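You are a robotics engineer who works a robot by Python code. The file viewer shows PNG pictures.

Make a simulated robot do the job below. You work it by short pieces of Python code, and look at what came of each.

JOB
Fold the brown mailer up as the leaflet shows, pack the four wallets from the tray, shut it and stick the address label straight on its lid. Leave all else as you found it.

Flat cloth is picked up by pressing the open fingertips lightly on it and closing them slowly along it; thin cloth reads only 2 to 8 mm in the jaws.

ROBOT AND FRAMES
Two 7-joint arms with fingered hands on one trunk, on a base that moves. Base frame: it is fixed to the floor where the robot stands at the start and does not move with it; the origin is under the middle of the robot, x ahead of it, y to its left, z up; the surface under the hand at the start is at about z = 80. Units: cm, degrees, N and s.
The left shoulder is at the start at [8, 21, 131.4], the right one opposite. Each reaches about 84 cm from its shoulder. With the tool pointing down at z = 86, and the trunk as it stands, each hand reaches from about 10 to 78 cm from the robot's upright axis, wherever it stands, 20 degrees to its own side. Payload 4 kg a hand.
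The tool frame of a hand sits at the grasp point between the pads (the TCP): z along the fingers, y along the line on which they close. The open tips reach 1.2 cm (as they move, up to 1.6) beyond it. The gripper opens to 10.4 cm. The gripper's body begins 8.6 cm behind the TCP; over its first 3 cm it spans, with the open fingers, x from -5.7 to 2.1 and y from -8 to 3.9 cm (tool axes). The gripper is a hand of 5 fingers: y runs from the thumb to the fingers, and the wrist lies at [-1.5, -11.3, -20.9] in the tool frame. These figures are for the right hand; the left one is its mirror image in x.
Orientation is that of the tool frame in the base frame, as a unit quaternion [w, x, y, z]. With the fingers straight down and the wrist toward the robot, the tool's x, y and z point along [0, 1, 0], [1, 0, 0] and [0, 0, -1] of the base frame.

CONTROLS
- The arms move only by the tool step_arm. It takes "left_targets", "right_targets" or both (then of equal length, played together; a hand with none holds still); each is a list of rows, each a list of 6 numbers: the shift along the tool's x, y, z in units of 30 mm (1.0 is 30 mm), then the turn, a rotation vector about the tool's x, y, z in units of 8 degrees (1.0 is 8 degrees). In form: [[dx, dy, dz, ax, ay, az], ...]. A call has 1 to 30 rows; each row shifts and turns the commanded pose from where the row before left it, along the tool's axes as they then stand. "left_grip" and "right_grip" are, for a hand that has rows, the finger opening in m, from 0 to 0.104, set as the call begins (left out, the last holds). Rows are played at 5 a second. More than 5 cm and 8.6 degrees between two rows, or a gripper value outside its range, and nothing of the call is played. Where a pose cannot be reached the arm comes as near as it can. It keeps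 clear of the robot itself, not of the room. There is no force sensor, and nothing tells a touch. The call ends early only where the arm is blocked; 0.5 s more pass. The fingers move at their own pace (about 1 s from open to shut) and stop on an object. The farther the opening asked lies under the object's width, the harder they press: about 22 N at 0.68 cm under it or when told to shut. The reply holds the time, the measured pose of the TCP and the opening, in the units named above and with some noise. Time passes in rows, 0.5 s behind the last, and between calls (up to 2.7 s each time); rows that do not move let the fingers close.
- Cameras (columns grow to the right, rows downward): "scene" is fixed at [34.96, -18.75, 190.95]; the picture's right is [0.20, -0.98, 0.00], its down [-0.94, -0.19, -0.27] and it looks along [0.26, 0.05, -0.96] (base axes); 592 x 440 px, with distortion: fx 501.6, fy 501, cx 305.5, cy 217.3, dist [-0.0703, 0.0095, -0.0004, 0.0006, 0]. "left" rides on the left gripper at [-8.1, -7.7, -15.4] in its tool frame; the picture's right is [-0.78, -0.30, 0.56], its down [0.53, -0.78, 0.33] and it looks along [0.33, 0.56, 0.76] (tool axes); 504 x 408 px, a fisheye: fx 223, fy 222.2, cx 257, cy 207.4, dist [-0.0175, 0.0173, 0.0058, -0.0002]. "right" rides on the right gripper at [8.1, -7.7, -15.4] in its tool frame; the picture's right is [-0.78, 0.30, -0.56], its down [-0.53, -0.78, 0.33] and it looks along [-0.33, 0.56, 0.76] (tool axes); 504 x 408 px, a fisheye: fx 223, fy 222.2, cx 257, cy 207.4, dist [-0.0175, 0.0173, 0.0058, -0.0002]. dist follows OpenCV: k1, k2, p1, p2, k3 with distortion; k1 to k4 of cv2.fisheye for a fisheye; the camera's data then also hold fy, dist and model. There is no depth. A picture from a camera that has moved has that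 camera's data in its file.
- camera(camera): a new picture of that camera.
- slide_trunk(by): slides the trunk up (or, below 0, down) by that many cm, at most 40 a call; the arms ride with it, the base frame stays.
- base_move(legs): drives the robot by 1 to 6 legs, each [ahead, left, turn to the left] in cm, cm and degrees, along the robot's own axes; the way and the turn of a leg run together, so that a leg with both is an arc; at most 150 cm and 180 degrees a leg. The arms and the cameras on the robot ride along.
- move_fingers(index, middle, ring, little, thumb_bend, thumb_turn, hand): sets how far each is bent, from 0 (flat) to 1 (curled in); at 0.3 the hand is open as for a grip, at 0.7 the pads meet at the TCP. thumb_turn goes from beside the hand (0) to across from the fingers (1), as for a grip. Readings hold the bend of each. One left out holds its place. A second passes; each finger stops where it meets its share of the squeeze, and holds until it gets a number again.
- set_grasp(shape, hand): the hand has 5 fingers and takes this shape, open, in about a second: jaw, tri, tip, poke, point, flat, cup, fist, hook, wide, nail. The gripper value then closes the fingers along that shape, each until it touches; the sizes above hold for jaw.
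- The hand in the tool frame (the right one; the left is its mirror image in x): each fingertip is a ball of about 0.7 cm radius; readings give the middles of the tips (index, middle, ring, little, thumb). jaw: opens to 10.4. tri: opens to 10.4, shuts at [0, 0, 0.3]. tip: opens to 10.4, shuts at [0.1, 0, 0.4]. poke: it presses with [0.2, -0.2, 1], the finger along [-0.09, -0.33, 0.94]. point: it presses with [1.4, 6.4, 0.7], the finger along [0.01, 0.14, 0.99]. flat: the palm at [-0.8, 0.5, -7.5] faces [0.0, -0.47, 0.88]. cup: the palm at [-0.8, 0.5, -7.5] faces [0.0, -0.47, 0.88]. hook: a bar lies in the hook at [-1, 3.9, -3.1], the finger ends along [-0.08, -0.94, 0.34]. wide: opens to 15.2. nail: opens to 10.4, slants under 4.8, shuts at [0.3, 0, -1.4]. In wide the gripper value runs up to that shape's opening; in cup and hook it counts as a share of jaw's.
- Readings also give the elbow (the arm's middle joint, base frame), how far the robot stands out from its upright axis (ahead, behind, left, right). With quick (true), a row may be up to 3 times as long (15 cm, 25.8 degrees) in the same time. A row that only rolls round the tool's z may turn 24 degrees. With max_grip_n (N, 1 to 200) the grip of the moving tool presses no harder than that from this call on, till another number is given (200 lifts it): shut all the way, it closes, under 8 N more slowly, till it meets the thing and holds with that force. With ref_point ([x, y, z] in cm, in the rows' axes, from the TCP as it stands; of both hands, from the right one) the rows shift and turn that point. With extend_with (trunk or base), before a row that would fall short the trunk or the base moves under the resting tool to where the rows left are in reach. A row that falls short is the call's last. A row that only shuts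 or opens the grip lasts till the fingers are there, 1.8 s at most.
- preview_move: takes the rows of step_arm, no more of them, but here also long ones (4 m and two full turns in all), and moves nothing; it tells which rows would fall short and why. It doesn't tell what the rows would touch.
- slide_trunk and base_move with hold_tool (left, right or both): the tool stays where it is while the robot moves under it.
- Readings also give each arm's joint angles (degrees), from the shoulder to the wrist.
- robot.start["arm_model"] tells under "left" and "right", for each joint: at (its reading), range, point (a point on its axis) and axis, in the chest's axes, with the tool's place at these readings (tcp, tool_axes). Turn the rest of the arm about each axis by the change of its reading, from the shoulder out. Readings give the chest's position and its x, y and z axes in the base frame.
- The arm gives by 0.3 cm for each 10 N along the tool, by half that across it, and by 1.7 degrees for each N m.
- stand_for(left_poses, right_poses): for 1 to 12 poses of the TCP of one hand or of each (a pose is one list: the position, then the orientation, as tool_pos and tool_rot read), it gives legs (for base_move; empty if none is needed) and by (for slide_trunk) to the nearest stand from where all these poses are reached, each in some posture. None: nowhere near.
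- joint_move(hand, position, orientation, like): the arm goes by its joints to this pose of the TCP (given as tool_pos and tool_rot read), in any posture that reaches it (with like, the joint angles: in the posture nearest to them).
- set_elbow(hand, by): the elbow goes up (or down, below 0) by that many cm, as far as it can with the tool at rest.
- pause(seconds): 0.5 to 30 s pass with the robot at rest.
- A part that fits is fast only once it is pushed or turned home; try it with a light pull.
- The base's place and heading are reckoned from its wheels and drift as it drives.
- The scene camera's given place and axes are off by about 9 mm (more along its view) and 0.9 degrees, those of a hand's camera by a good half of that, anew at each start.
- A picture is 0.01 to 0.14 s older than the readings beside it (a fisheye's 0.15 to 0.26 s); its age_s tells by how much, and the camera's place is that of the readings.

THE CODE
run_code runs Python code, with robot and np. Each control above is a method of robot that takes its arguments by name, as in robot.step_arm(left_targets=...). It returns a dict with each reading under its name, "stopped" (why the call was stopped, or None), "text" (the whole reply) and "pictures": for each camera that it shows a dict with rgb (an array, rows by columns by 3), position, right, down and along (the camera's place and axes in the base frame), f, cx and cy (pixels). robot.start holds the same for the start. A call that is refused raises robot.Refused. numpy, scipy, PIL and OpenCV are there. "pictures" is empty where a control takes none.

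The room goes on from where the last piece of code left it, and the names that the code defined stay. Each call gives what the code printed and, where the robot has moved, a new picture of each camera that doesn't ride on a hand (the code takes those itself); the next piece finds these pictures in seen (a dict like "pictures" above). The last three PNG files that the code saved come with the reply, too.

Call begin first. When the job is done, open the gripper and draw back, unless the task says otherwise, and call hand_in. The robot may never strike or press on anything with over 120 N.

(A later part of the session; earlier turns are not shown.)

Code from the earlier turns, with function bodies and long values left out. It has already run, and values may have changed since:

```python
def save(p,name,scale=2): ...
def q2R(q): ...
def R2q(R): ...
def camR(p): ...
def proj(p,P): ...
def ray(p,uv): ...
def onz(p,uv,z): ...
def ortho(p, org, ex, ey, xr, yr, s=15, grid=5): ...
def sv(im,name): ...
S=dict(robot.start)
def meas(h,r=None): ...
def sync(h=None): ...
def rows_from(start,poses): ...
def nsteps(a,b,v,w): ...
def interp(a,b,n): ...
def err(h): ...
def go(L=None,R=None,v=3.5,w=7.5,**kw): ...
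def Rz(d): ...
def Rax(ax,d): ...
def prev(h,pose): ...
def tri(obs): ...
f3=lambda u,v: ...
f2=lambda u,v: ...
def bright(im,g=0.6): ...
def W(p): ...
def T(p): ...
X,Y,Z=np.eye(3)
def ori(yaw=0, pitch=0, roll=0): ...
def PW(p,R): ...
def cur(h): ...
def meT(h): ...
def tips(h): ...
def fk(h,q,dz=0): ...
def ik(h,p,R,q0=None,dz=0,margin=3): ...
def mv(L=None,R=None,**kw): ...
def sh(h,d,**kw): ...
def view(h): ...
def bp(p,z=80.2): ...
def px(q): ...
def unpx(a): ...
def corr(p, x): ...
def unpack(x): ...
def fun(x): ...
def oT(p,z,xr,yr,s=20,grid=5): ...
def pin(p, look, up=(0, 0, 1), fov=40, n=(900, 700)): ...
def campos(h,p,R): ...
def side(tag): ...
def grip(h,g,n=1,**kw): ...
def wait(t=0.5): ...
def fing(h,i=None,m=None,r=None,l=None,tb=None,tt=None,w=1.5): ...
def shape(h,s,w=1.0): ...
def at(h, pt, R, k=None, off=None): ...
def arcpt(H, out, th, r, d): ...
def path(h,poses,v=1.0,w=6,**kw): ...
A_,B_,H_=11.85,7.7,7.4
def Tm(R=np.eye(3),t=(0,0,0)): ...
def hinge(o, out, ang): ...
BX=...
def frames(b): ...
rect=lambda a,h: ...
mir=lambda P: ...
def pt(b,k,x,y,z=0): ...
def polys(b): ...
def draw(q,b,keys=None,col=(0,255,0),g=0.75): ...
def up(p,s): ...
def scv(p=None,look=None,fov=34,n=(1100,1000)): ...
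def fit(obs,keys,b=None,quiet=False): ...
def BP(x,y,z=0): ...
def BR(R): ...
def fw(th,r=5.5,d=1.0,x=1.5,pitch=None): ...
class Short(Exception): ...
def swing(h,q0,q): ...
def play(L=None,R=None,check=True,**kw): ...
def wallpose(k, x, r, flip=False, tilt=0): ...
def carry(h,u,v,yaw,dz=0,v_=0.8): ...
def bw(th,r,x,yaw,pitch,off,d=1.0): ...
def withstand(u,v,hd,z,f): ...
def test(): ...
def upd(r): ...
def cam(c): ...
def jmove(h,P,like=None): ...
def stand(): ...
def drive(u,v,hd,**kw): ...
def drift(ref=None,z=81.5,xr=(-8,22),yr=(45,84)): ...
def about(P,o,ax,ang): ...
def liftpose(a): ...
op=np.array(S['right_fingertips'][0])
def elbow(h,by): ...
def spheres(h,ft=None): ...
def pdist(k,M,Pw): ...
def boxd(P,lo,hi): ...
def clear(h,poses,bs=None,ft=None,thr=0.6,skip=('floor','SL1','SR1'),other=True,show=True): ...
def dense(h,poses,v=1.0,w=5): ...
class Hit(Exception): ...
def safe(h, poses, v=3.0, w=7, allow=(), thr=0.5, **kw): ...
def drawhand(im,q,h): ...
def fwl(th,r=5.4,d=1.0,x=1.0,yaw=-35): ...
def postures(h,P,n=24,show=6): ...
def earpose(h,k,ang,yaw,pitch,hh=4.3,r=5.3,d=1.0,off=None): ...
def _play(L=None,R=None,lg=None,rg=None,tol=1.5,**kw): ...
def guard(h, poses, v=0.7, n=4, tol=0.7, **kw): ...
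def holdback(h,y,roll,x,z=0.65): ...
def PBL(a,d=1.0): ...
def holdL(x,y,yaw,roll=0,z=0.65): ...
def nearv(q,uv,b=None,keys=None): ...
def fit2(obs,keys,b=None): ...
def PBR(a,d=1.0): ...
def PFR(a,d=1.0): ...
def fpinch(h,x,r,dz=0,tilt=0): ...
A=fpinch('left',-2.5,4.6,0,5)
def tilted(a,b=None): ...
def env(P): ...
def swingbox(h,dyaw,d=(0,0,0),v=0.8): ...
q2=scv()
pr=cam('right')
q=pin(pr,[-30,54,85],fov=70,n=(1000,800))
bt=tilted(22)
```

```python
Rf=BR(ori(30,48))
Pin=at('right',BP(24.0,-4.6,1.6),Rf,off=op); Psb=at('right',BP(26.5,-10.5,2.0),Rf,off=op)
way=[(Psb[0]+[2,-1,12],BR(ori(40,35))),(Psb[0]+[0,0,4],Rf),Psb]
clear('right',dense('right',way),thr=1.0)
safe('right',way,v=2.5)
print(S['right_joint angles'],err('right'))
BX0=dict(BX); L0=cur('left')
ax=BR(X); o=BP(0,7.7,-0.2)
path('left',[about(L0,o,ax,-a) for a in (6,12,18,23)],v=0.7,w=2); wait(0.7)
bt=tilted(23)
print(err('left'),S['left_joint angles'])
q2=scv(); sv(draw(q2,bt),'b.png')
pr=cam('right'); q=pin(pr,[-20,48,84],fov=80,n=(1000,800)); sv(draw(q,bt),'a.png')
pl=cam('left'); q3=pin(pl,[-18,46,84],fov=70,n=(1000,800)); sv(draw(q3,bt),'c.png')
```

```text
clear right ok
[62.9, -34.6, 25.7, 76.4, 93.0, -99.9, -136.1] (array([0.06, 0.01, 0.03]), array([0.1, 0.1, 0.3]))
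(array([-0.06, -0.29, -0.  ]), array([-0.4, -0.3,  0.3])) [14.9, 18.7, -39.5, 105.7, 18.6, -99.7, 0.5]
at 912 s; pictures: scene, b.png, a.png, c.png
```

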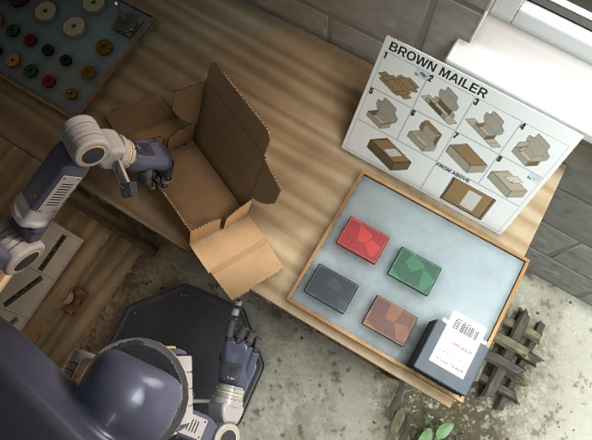

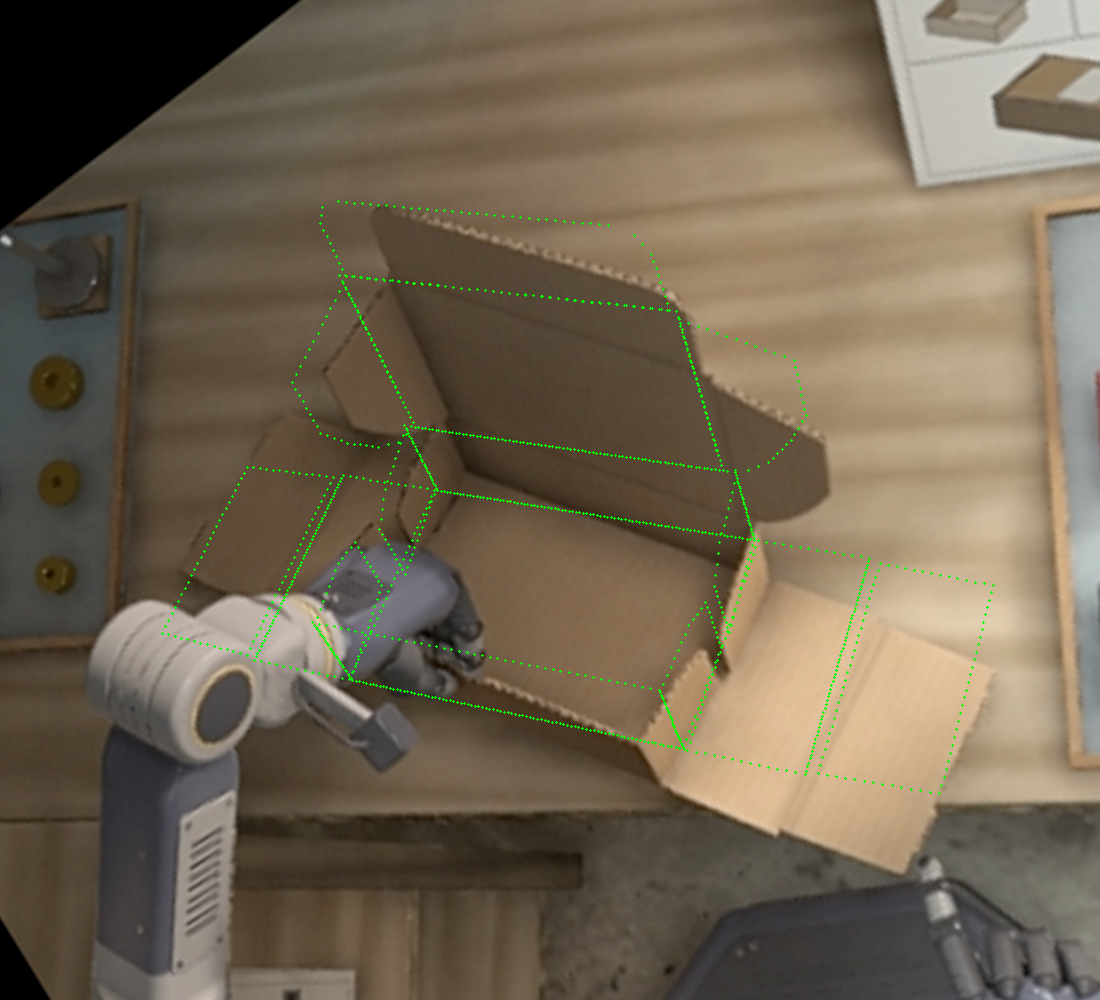

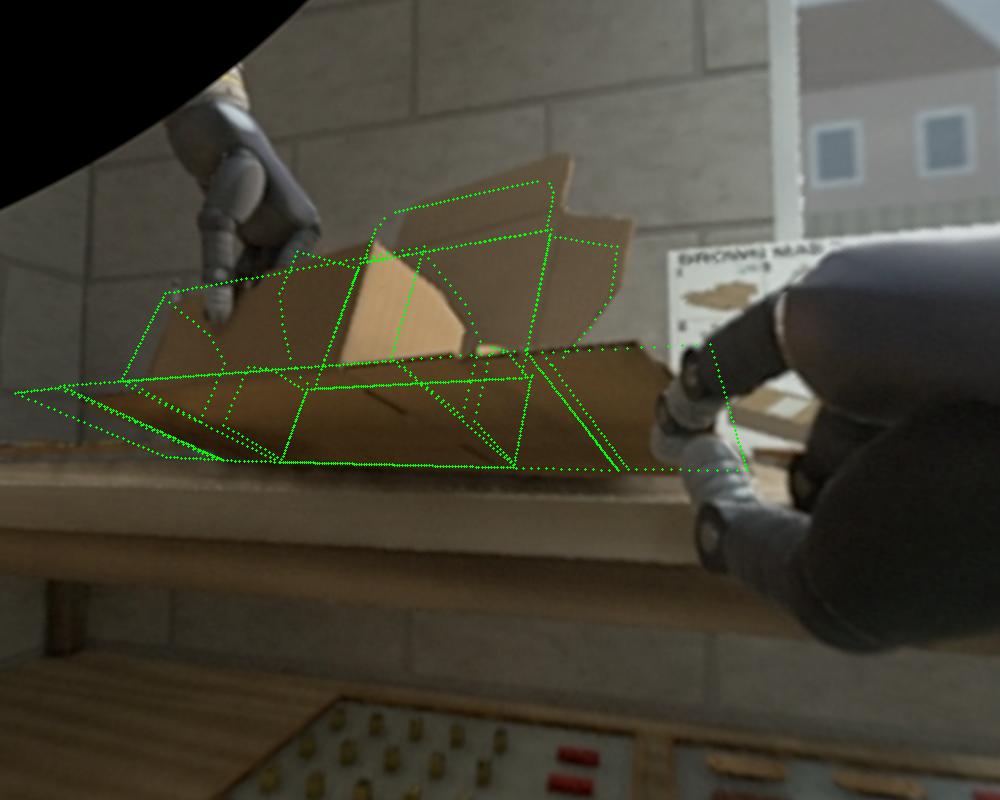

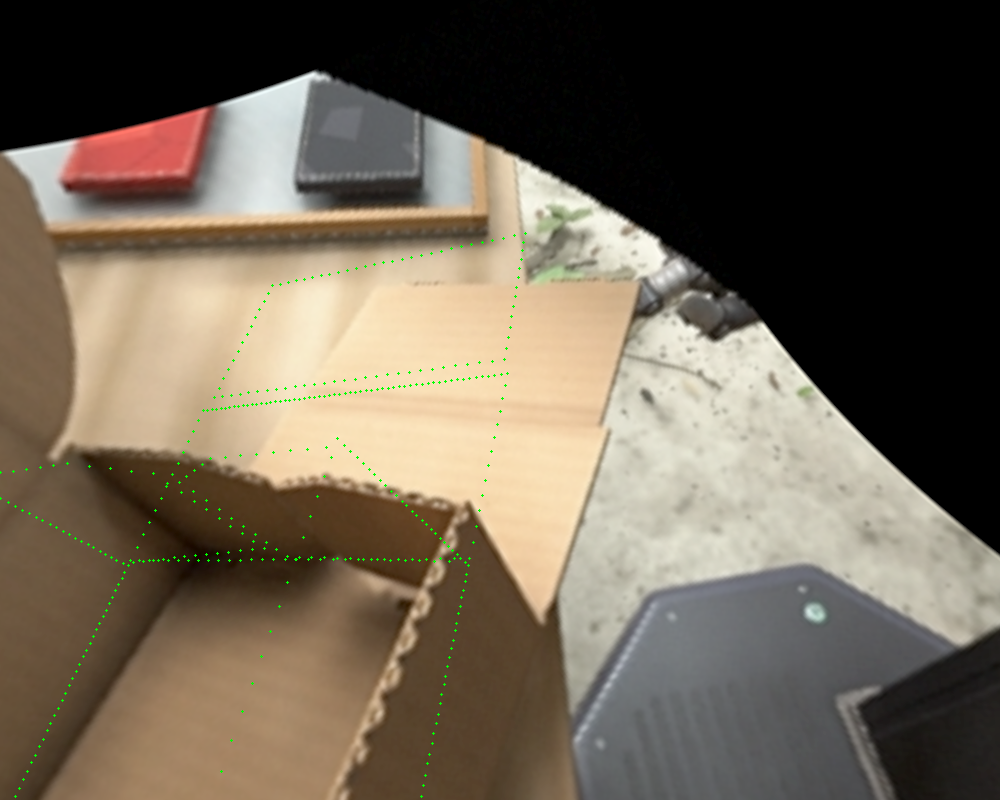

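```python
fit2([(q2,'SR2',(993,585),(993,668)),(q2,'SR2',(937,793),(905,874)),(q2,'SR',(806,774),(779,834)),(q2,'floor',(682,748),(664,786)),(q2,'floor',(438,490),(468,470)),(q2,'SL2',(248,467),(294,410)),(q2,'F',(660,690),(640,740)),(q2,'lid',(678,311),(701,374)),(q,'SR2',(712,347),(637,342)),(q,'F',(361,263),(376,240)),(q3,'SR2',(524,236),(640,281)),(q3,'SR',(505,374),(610,428)),(q3,'floor',(468,560),(543,622))],['u','v','z','yaw','tx','ty','B','F'],bt)
sv(draw(q2,bt),'b.png');sv(draw(q,bt),'a.png')
print(pt(bt,'SR2',7.15,7.15,0),pt(bt,'SR2',-7.15,7.15,0),pt(bt,'floor',11.85,-7.7,0),pt(bt,'floor',11.85,7.7,0),pt(bt,'floor',-11.85,7.7,0),tips('right')[0])
```

```text
[('SR2', -7.15, 7.15), ('SR2', 7.15, 7.15), ('SR', 7.7, 7.4), ('floor', 11.85, -7.7), ('floor', -11.85, 7.7), ('SL2', 7.15, 7.15), ('F', -11.62, 7.4), ('lid', 10.8, 14.95), ('SR2', 7.15, 7.15), ('F', -11.62, 7.4), ('SR2', 7.15, 7.15), ('SR', 7.7, 7.4), ('floor', 11.85, -7.7)]
{'u': -35.11, 'v': 56.59, 'z': 82.34, 'yaw': -23.67, 'tx': -19.03, 'ty': -1.45, 'B': 88.77, 'F': 88.94} [0.26 0.31 0.27 0.1  0.14 0.2  0.19 0.08 0.22 0.28 0.13 0.26 0.16]
[-12.90326528  39.72000297  85.32010627] [-7.47602591 52.10120925 80.65740277] [-27.14348799  45.25686854  85.13415778] [-21.29876867  58.5904753   80.11278478] [-43.07651201  67.92313146  79.54584222] [-12.10621636  40.3864419   82.26788211]
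at 912 s; pictures: b.png, a.png
```

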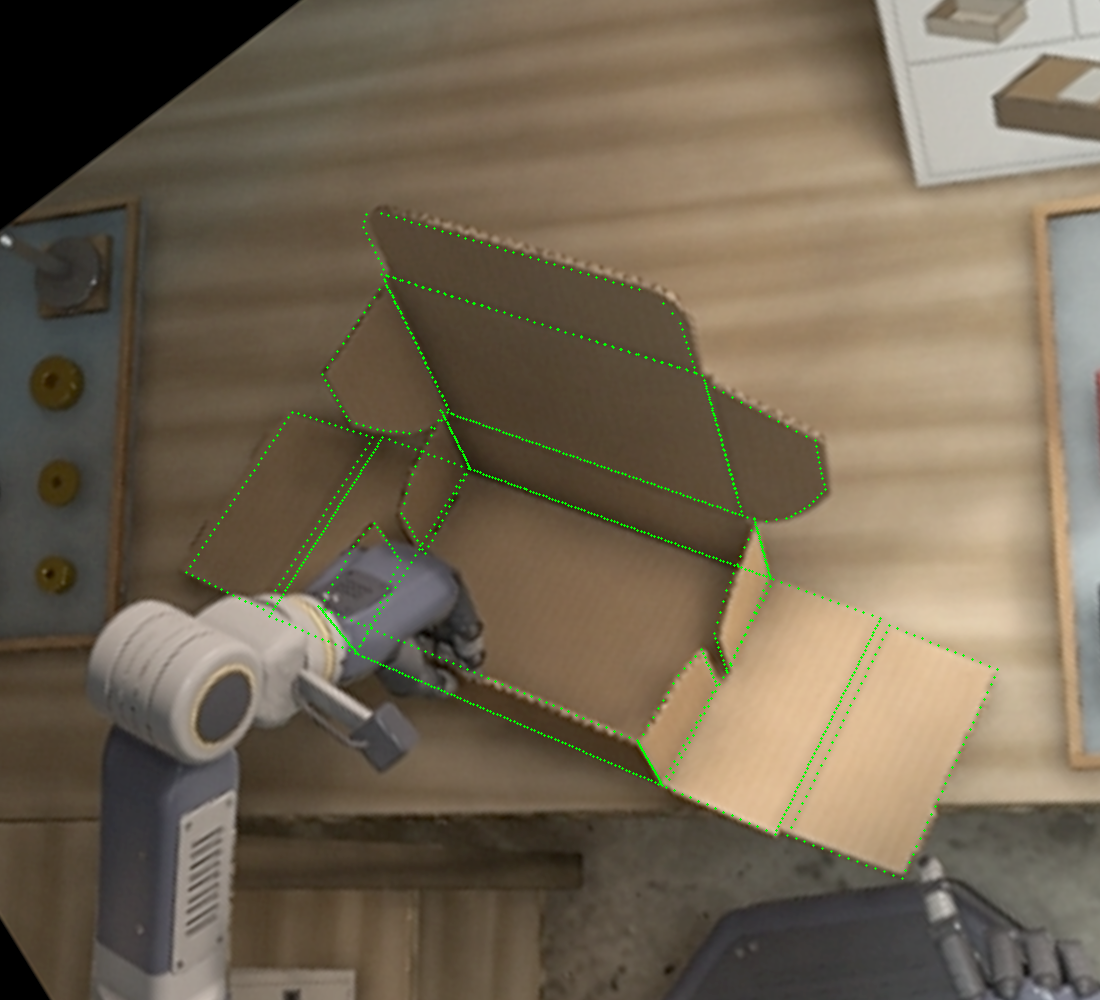

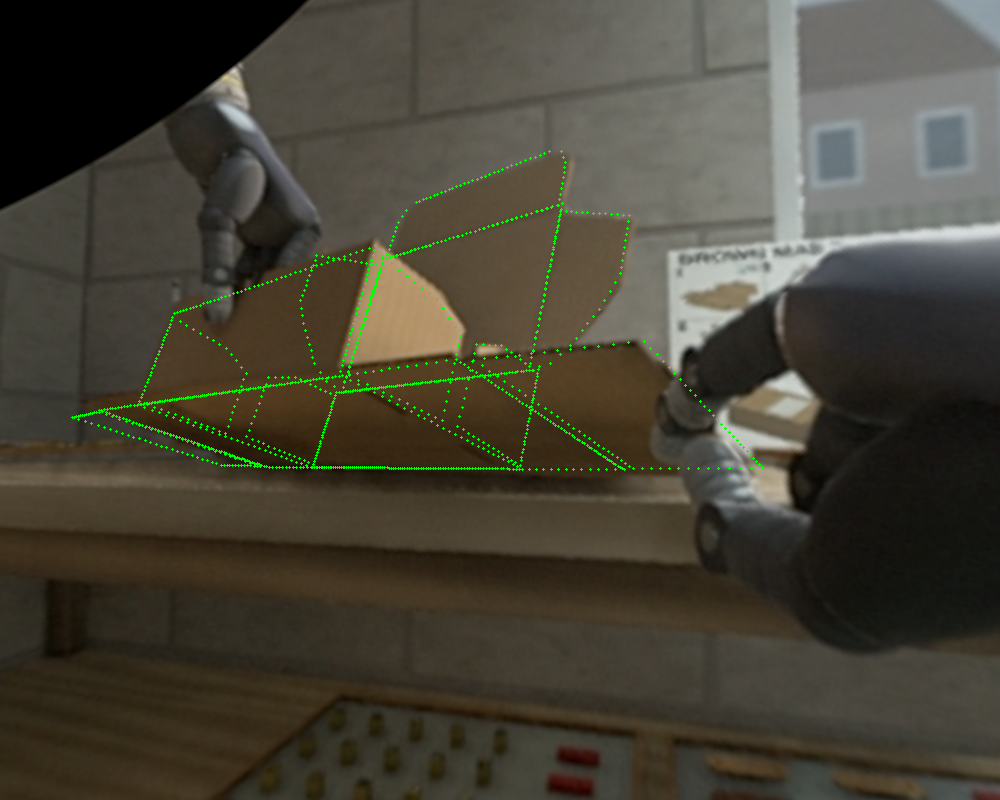

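```python
Pl=at('right',[-12.5,39.5,78.0],cur('right')[1],off=op)
safe('right',[Pl],v=1.5,allow=('SR2',))
path('left',[about(L0,o,ax,-a) for a in (18,12,6,0)],v=0.7,w=2); sh('left',[0,0,-0.5]); wait(0.7)
BX.update(u=-35.2,v=56.3,yaw=-20)
print(err('left'),S['right_joint angles'])
q2=scv(); sv(draw(q2,BX),'b.png')
pr=cam('right'); q=pin(pr,[-20,48,82],fov=80,n=(1000,800)); sv(draw(q,BX),'a.png')
pl=cam('left'); q3=pin(pl,[-22,50,82],fov=80,n=(1000,800)); sv(draw(q3,BX),'c.png')
```

```text
(array([-0.07, -0.33,  0.84]), array([-0.5, -0.5,  0.3])) [59.7, -29.7, 28.6, 63.8, 90.9, -100.1, -143.6]
at 917 s; pictures: scene, b.png, a.png, c.png
```

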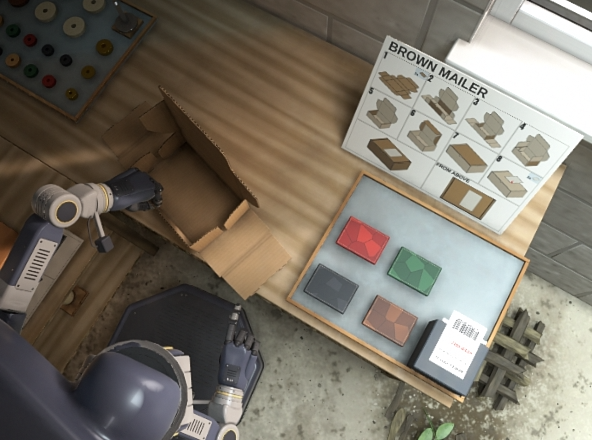

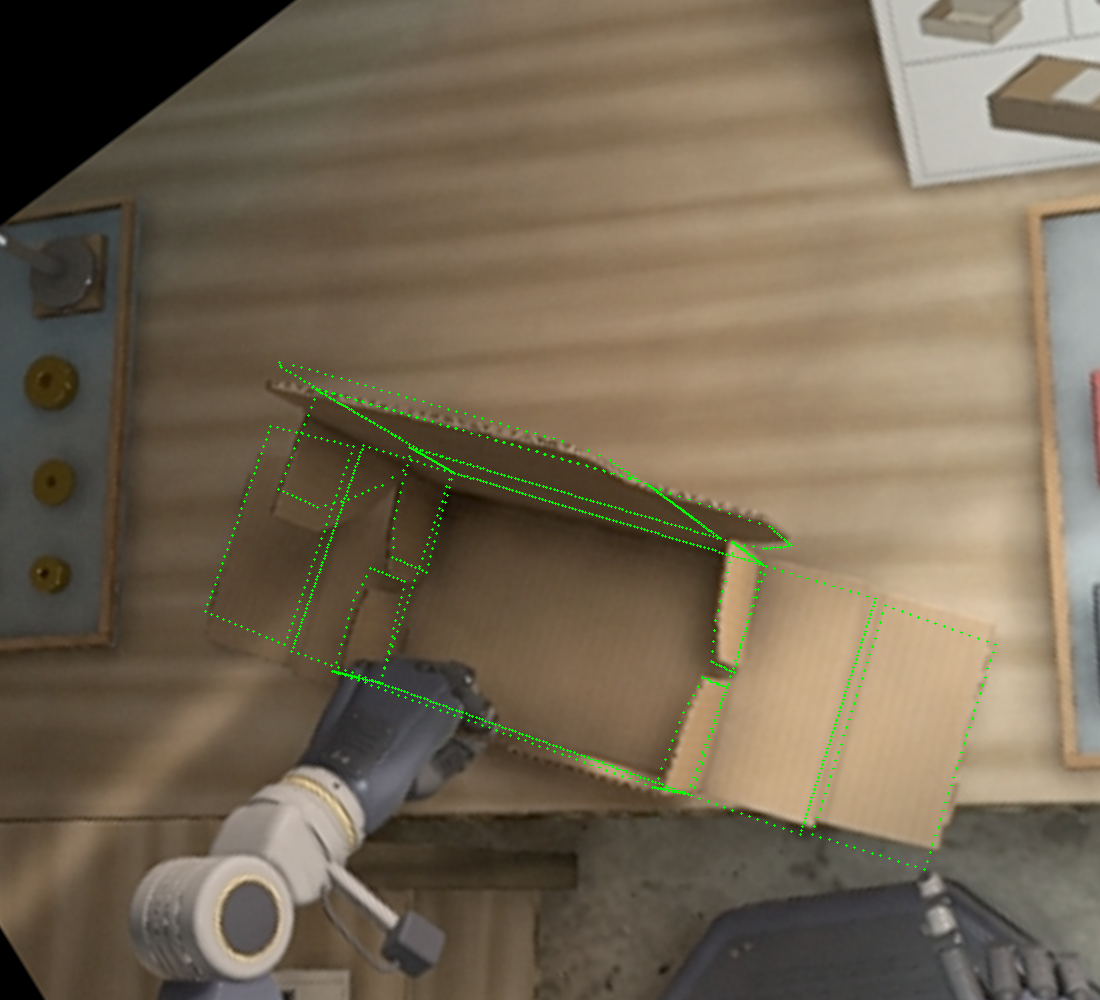

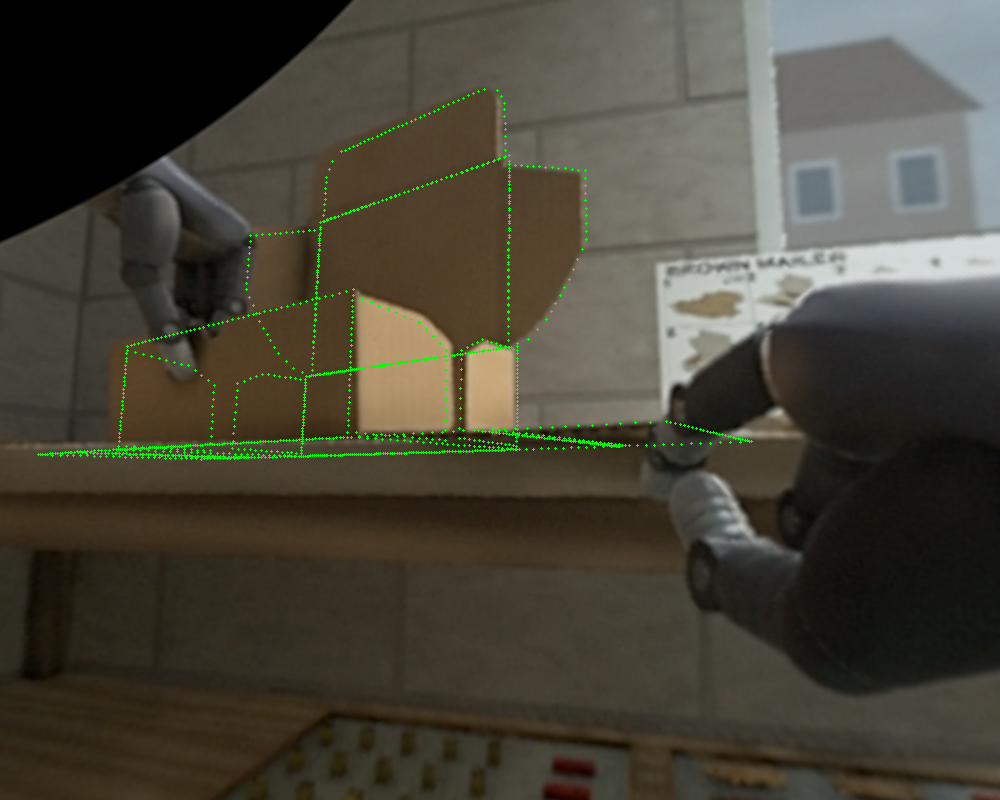

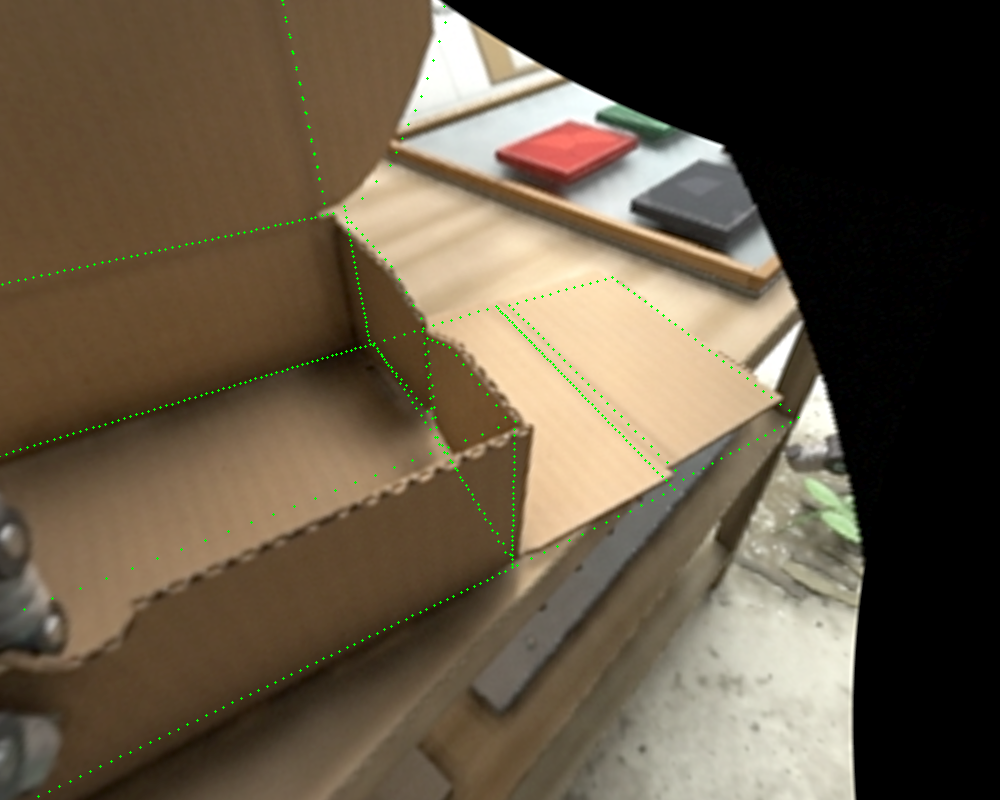

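```python
sh('left',[0,0,0.35])
fit2([(q2,'SR2',(996,644),(994,626)),(q2,'SR2',(925,869),(937,848)),(q2,'SL2',(207,611),(206,638)),(q2,'SR',(801,833),(807,823)),(q3,'SR2',(797,415),(781,400)),(q3,'F',(515,430),(530,428)),(q3,'floor',(513,568),(521,553)),(q,'F',(354,290),(358,292)),(q,'lid',(508,157),(503,162)),(q2,'lid',(317,390),(306,409))],['u','v','yaw','B','F'])
print(pt(BX,'SR2',7.15,7.15,0),err('left'))
Rf=cur('right')[1]
c=BP(25.0,-5.7); print(c)
Pa=at('right',[c[0],min(c[1],42.9),77.6],Rf,off=op)
path('right',[at('right',[c[0],39.5,77.6],Rf,off=op),Pa],v=1.0)
Pb=at('right',[c[0],min(c[1],42.9),81.2],Rf,off=op)
guard('right',[Pb],v=0.7)
wait(0.5)
BX['SR']=10
q2=scv(); sv(draw(q2,BX),'b.png')
pr=cam('right'); q=pin(pr,[-20,48,82],fov=80,n=(1000,800)); sv(draw(q,BX),'a.png')
pl=cam('left'); q3=pin(pl,[-22,50,82],fov=80,n=(1000,800)); sv(draw(q3,BX),'c.png')
```

```text
[('SR2', -7.15, 7.15), ('SR2', 7.15, 7.15), ('SL2', -7.15, 7.15), ('SR', 7.7, 7.4), ('SR2', 7.15, 7.15), ('F', -11.62, 7.4), ('floor', 11.85, -7.7), ('F', -11.62, 7.4), ('lid', 10.8, 14.95), ('lid', -10.8, 14.95)]
{'u': -35.27, 'v': 56.03, 'yaw': -16.8, 'B': 89.72, 'F': 85.78} [0.22 0.2  0.31 0.19 0.09 0.23 0.06 0.26 0.41 0.45]
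[-11.37407258  41.34662326  80.05      ] (array([-0.05, -0.34,  0.53]), array([-0.4, -0.1,  0.2]))
[-12.9844938   43.34748394  80.05      ]
at 922 s; pictures: scene, b.png, a.png, c.png
```

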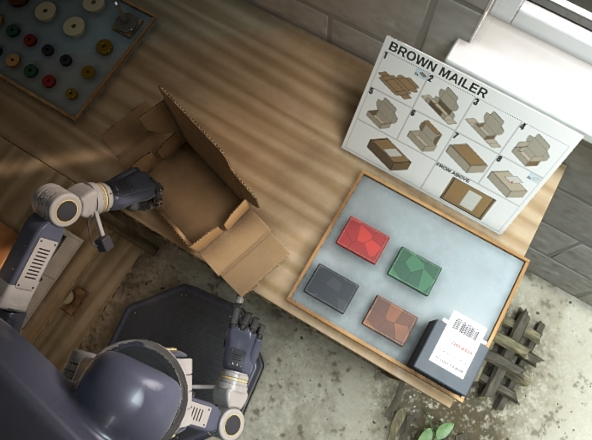

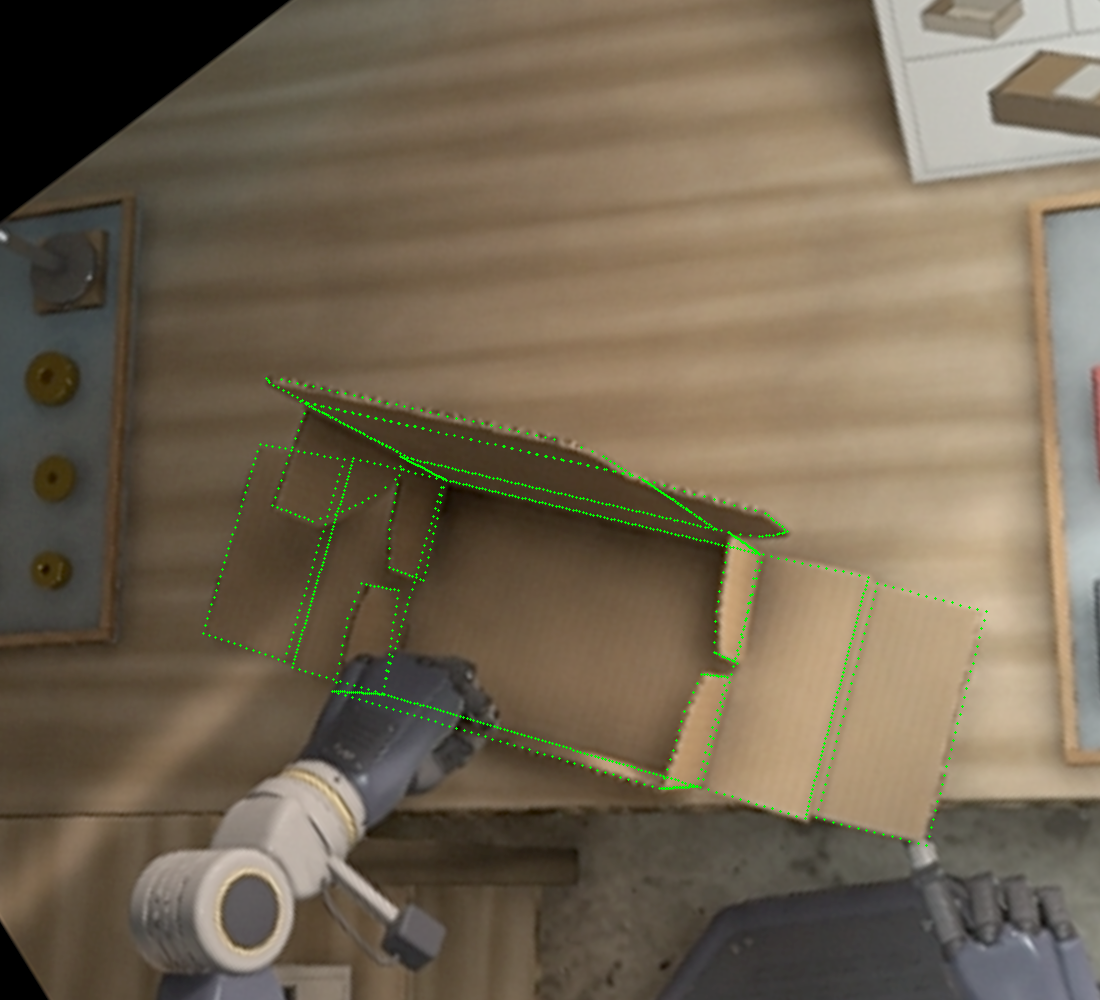

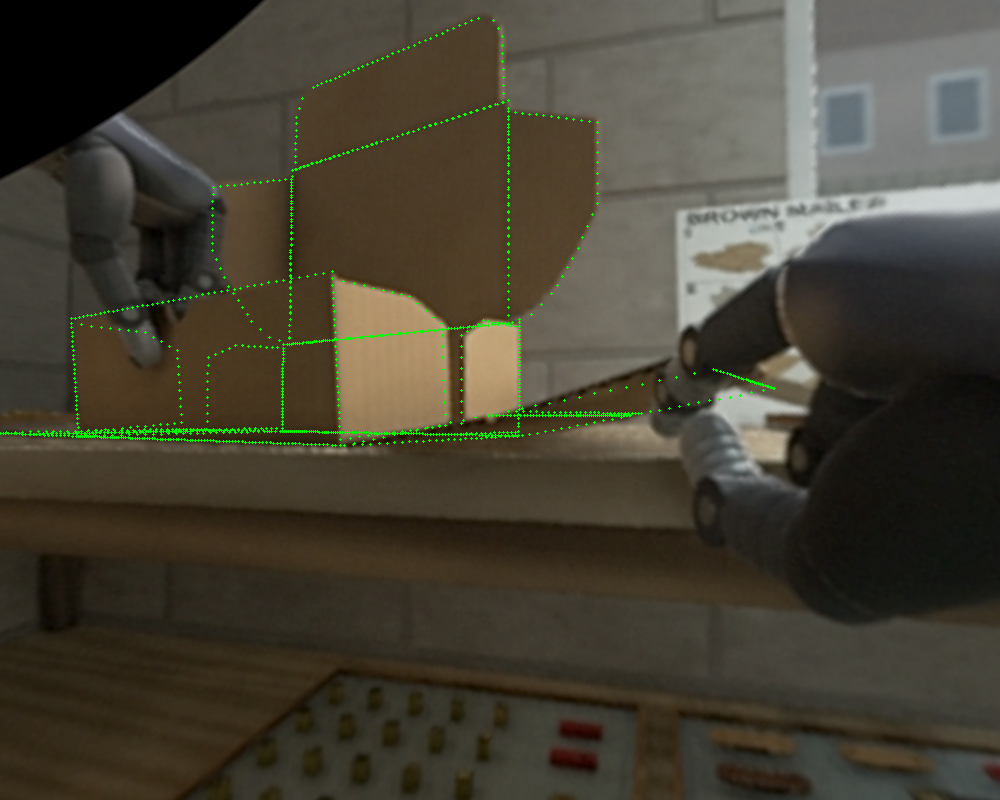

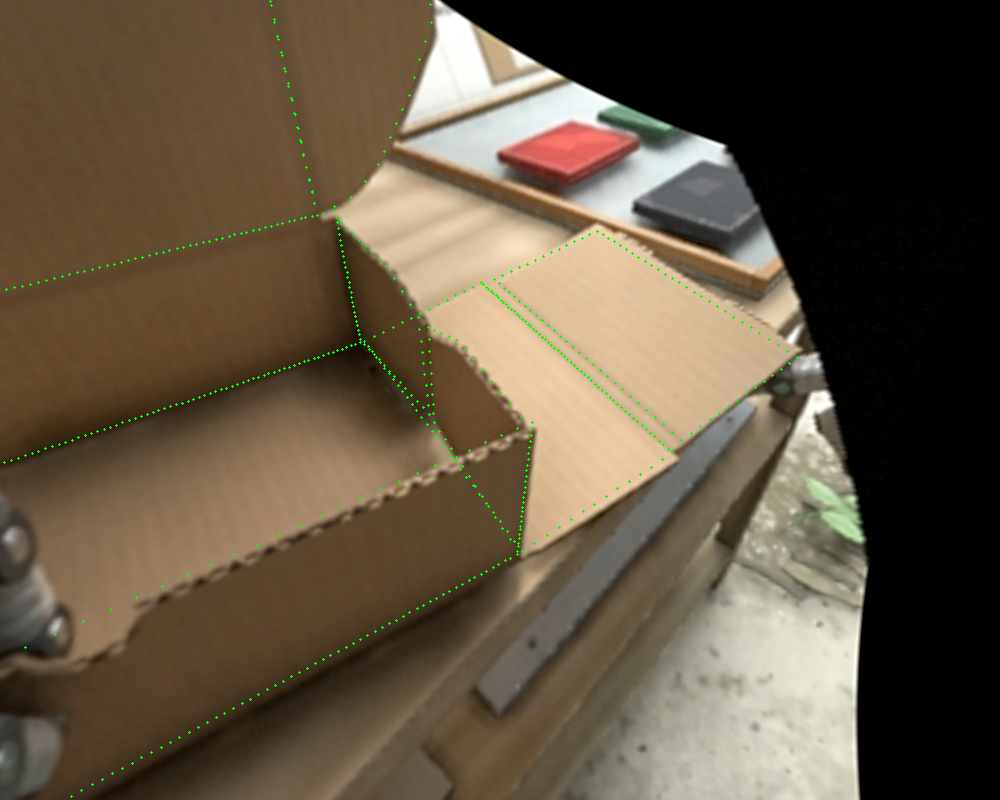

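```python
def PSR(th,r=12.5,d=1.0):
    y=np.interp(th,[10,40],[-5.3,-4.2]); 
    return at('right',arcpt(BP(A_,y),BR(X),th,r,d),BR(ori(np.interp(th,[10,40,90],[34,50,70]),np.interp(th,[10,90],[48,45]))),off=op)
ths=list(range(14,91,4))
clear('right',[PSR(t) for t in ths],[dict(BX,SR=t) for t in ths],thr=0.8)
ok=guard('right',[PSR(t) for t in ths if t<=62],v=1.0)
BX['SR']=62; wait(0.5); print(ok,err('left'),err('right'),S['right_joint angles'])
q2=scv(); sv(draw(q2,BX),'b.png')
pr=cam('right'); q=pin(pr,[-22,50,86],fov=80,n=(1000,800)); sv(draw(q,BX),'a.png')
pl=cam('left'); q3=pin(pl,[-24,52,85],fov=80,n=(1000,800)); sv(draw(q3,BX),'c.png')
```

```text
clear right SR2/idx1 -0.1@3; SR2/idx2 -0.9@1
True (array([ 0.06, -0.24,  0.36]), array([-0.3, -0.3,  0.2])) (array([ 0.  , -0.11,  0.1 ]), array([0. , 0.1, 0.1])) [61.9, -32.6, 5.7, 100.6, 81.8, -99.3, -113.5]
at 927 s; pictures: scene, b.png, a.png, c.png
```

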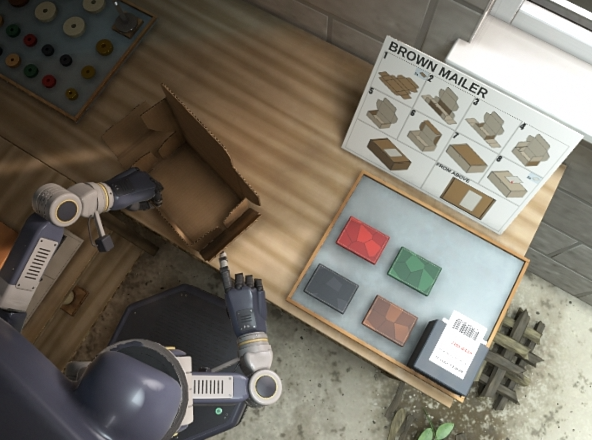

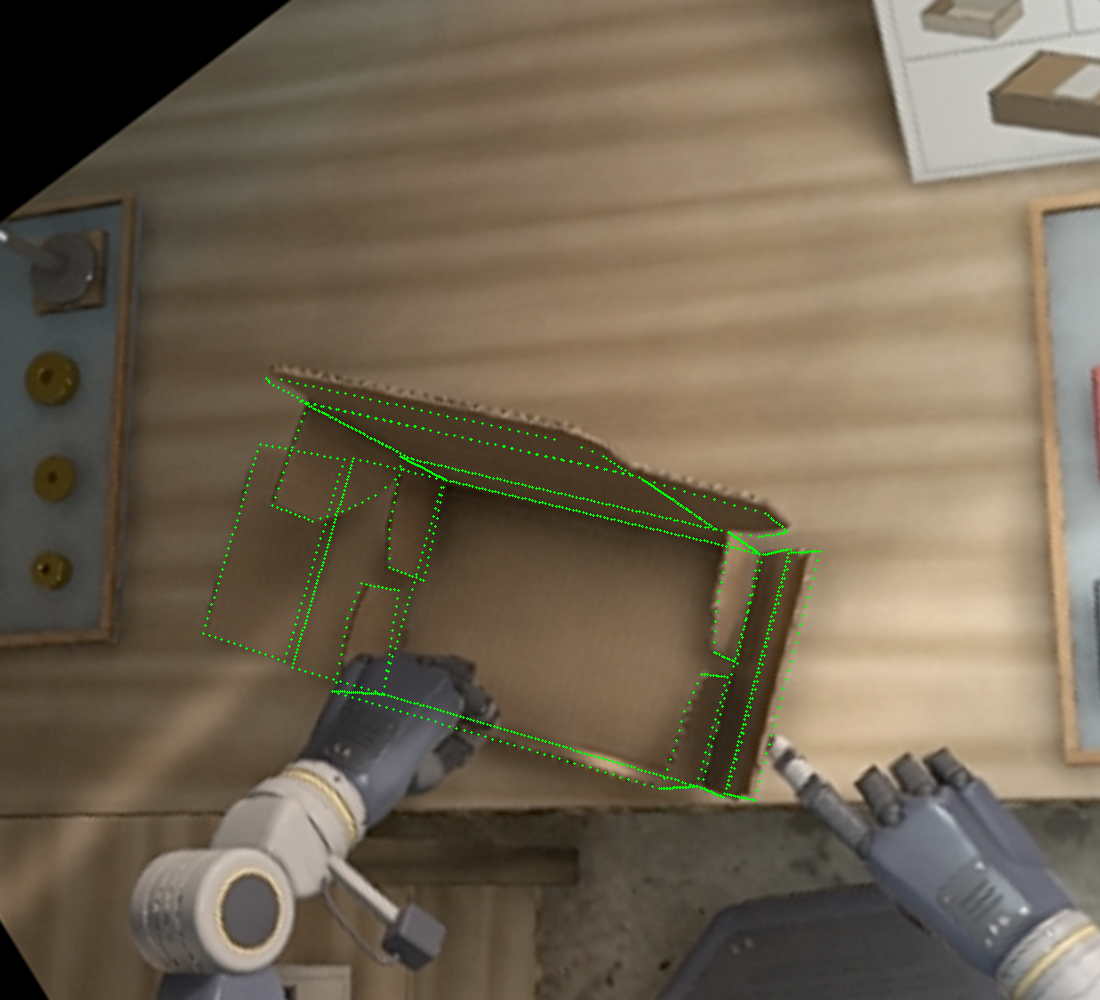

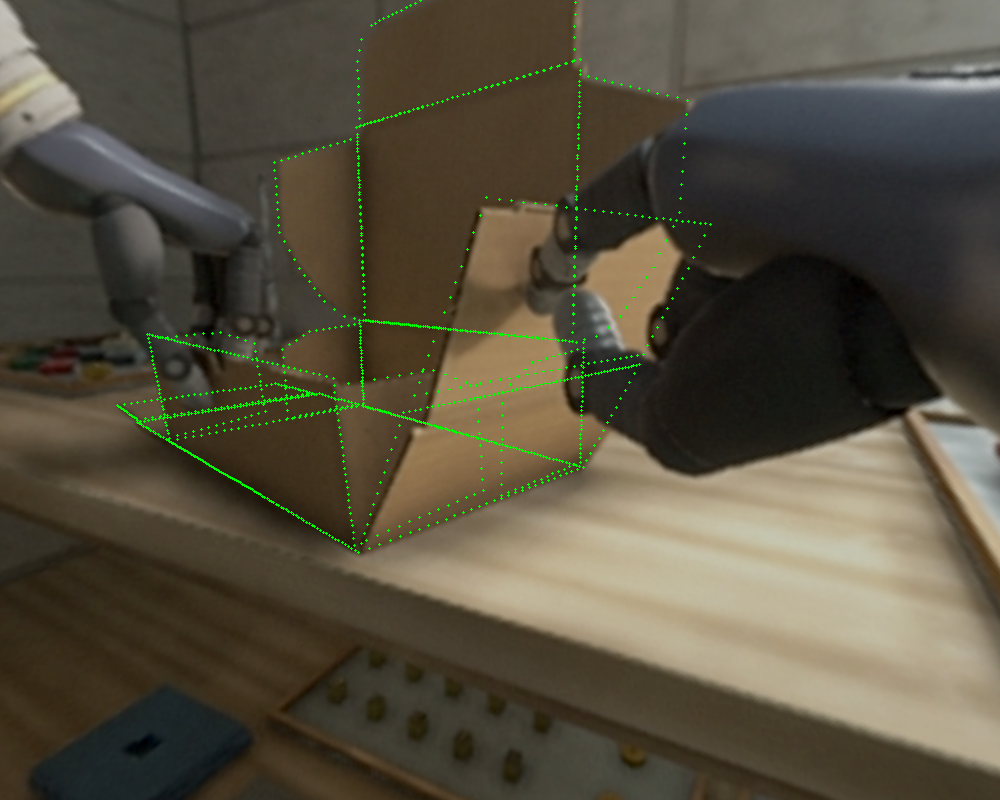

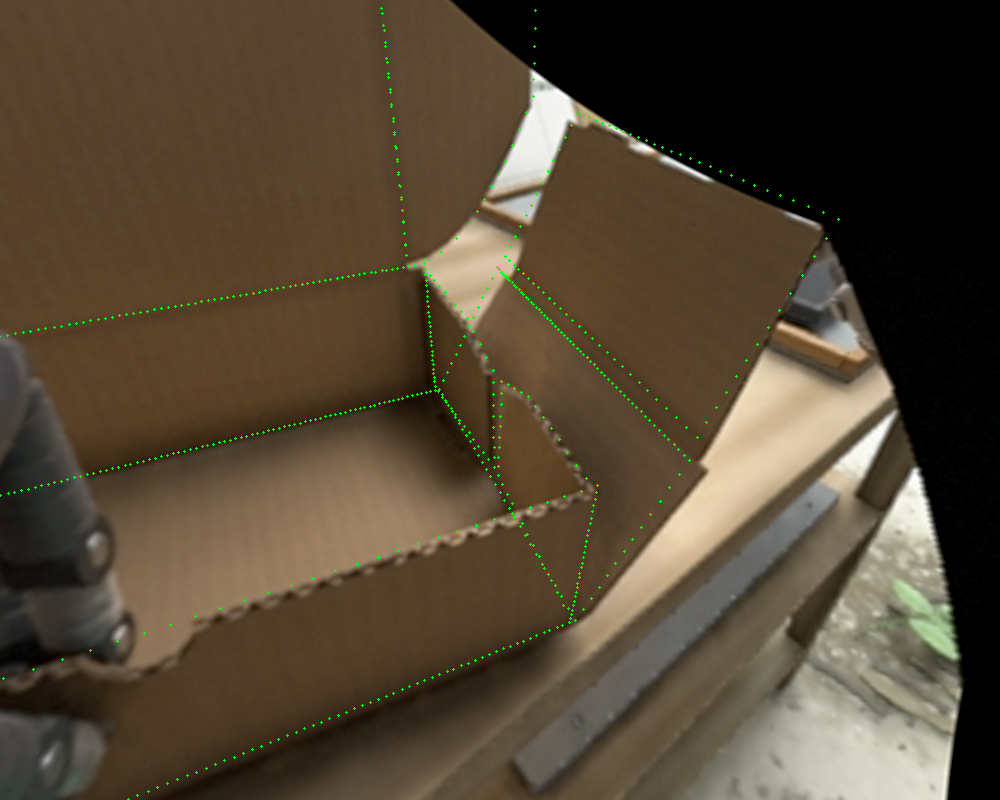

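```python
ok=guard('right',[PSR(t) for t in (66,72,78,84,88,92)],v=1.0)
def bS(k,phi,th=90): return dict(BX,**{k:th,k+'1':phi/2,k+'2':phi/2})
def PIN(phi,r2=4.4,y=-4.2): 
    return at('right',pt(bS('SR',phi),'SR2',-y,r2,-1.0),BR(ori(70,np.interp(phi,[0,90],[45,25]))),off=op)
print(PIN(0)[0],cur('right')[0])
phs=[10,20,30,40,50]
clear('right',[PIN(f) for f in phs],[bS('SR',f) for f in phs])
ok=ok and guard('right',[PIN(f) for f in phs],v=0.8)
BX.update(bS('SR',50)); wait(1); print(ok,err('left'),err('right'),S['right_joint angles'])
q2=scv(); sv(draw(q2,BX),'b.png')
pr=cam('right'); q=pin(pr,[-24,50,87],fov=80,n=(1000,800)); sv(draw(q,BX),'a.png')
pl=cam('left'); q3=pin(pl,[-26,52,86],fov=80,n=(1000,800)); sv(draw(q3,BX),'c.png')
```

```text
[-19.8748924   46.74625867  88.24957757] [-20.29310018  46.87252305  88.2568624 ]
clear right SR2/idx2 -0.1@0
True (array([ 0.09, -0.21,  0.35]), array([-0.3, -0.3,  0.2])) (array([ 0.04, -0.16,  0.31]), array([ 0.3, -0.4,  0.1])) [68.9, -38.2, -20.5, 113.9, 57.7, -91.5, -103.5]
at 933 s; pictures: scene, b.png, a.png, c.png
```

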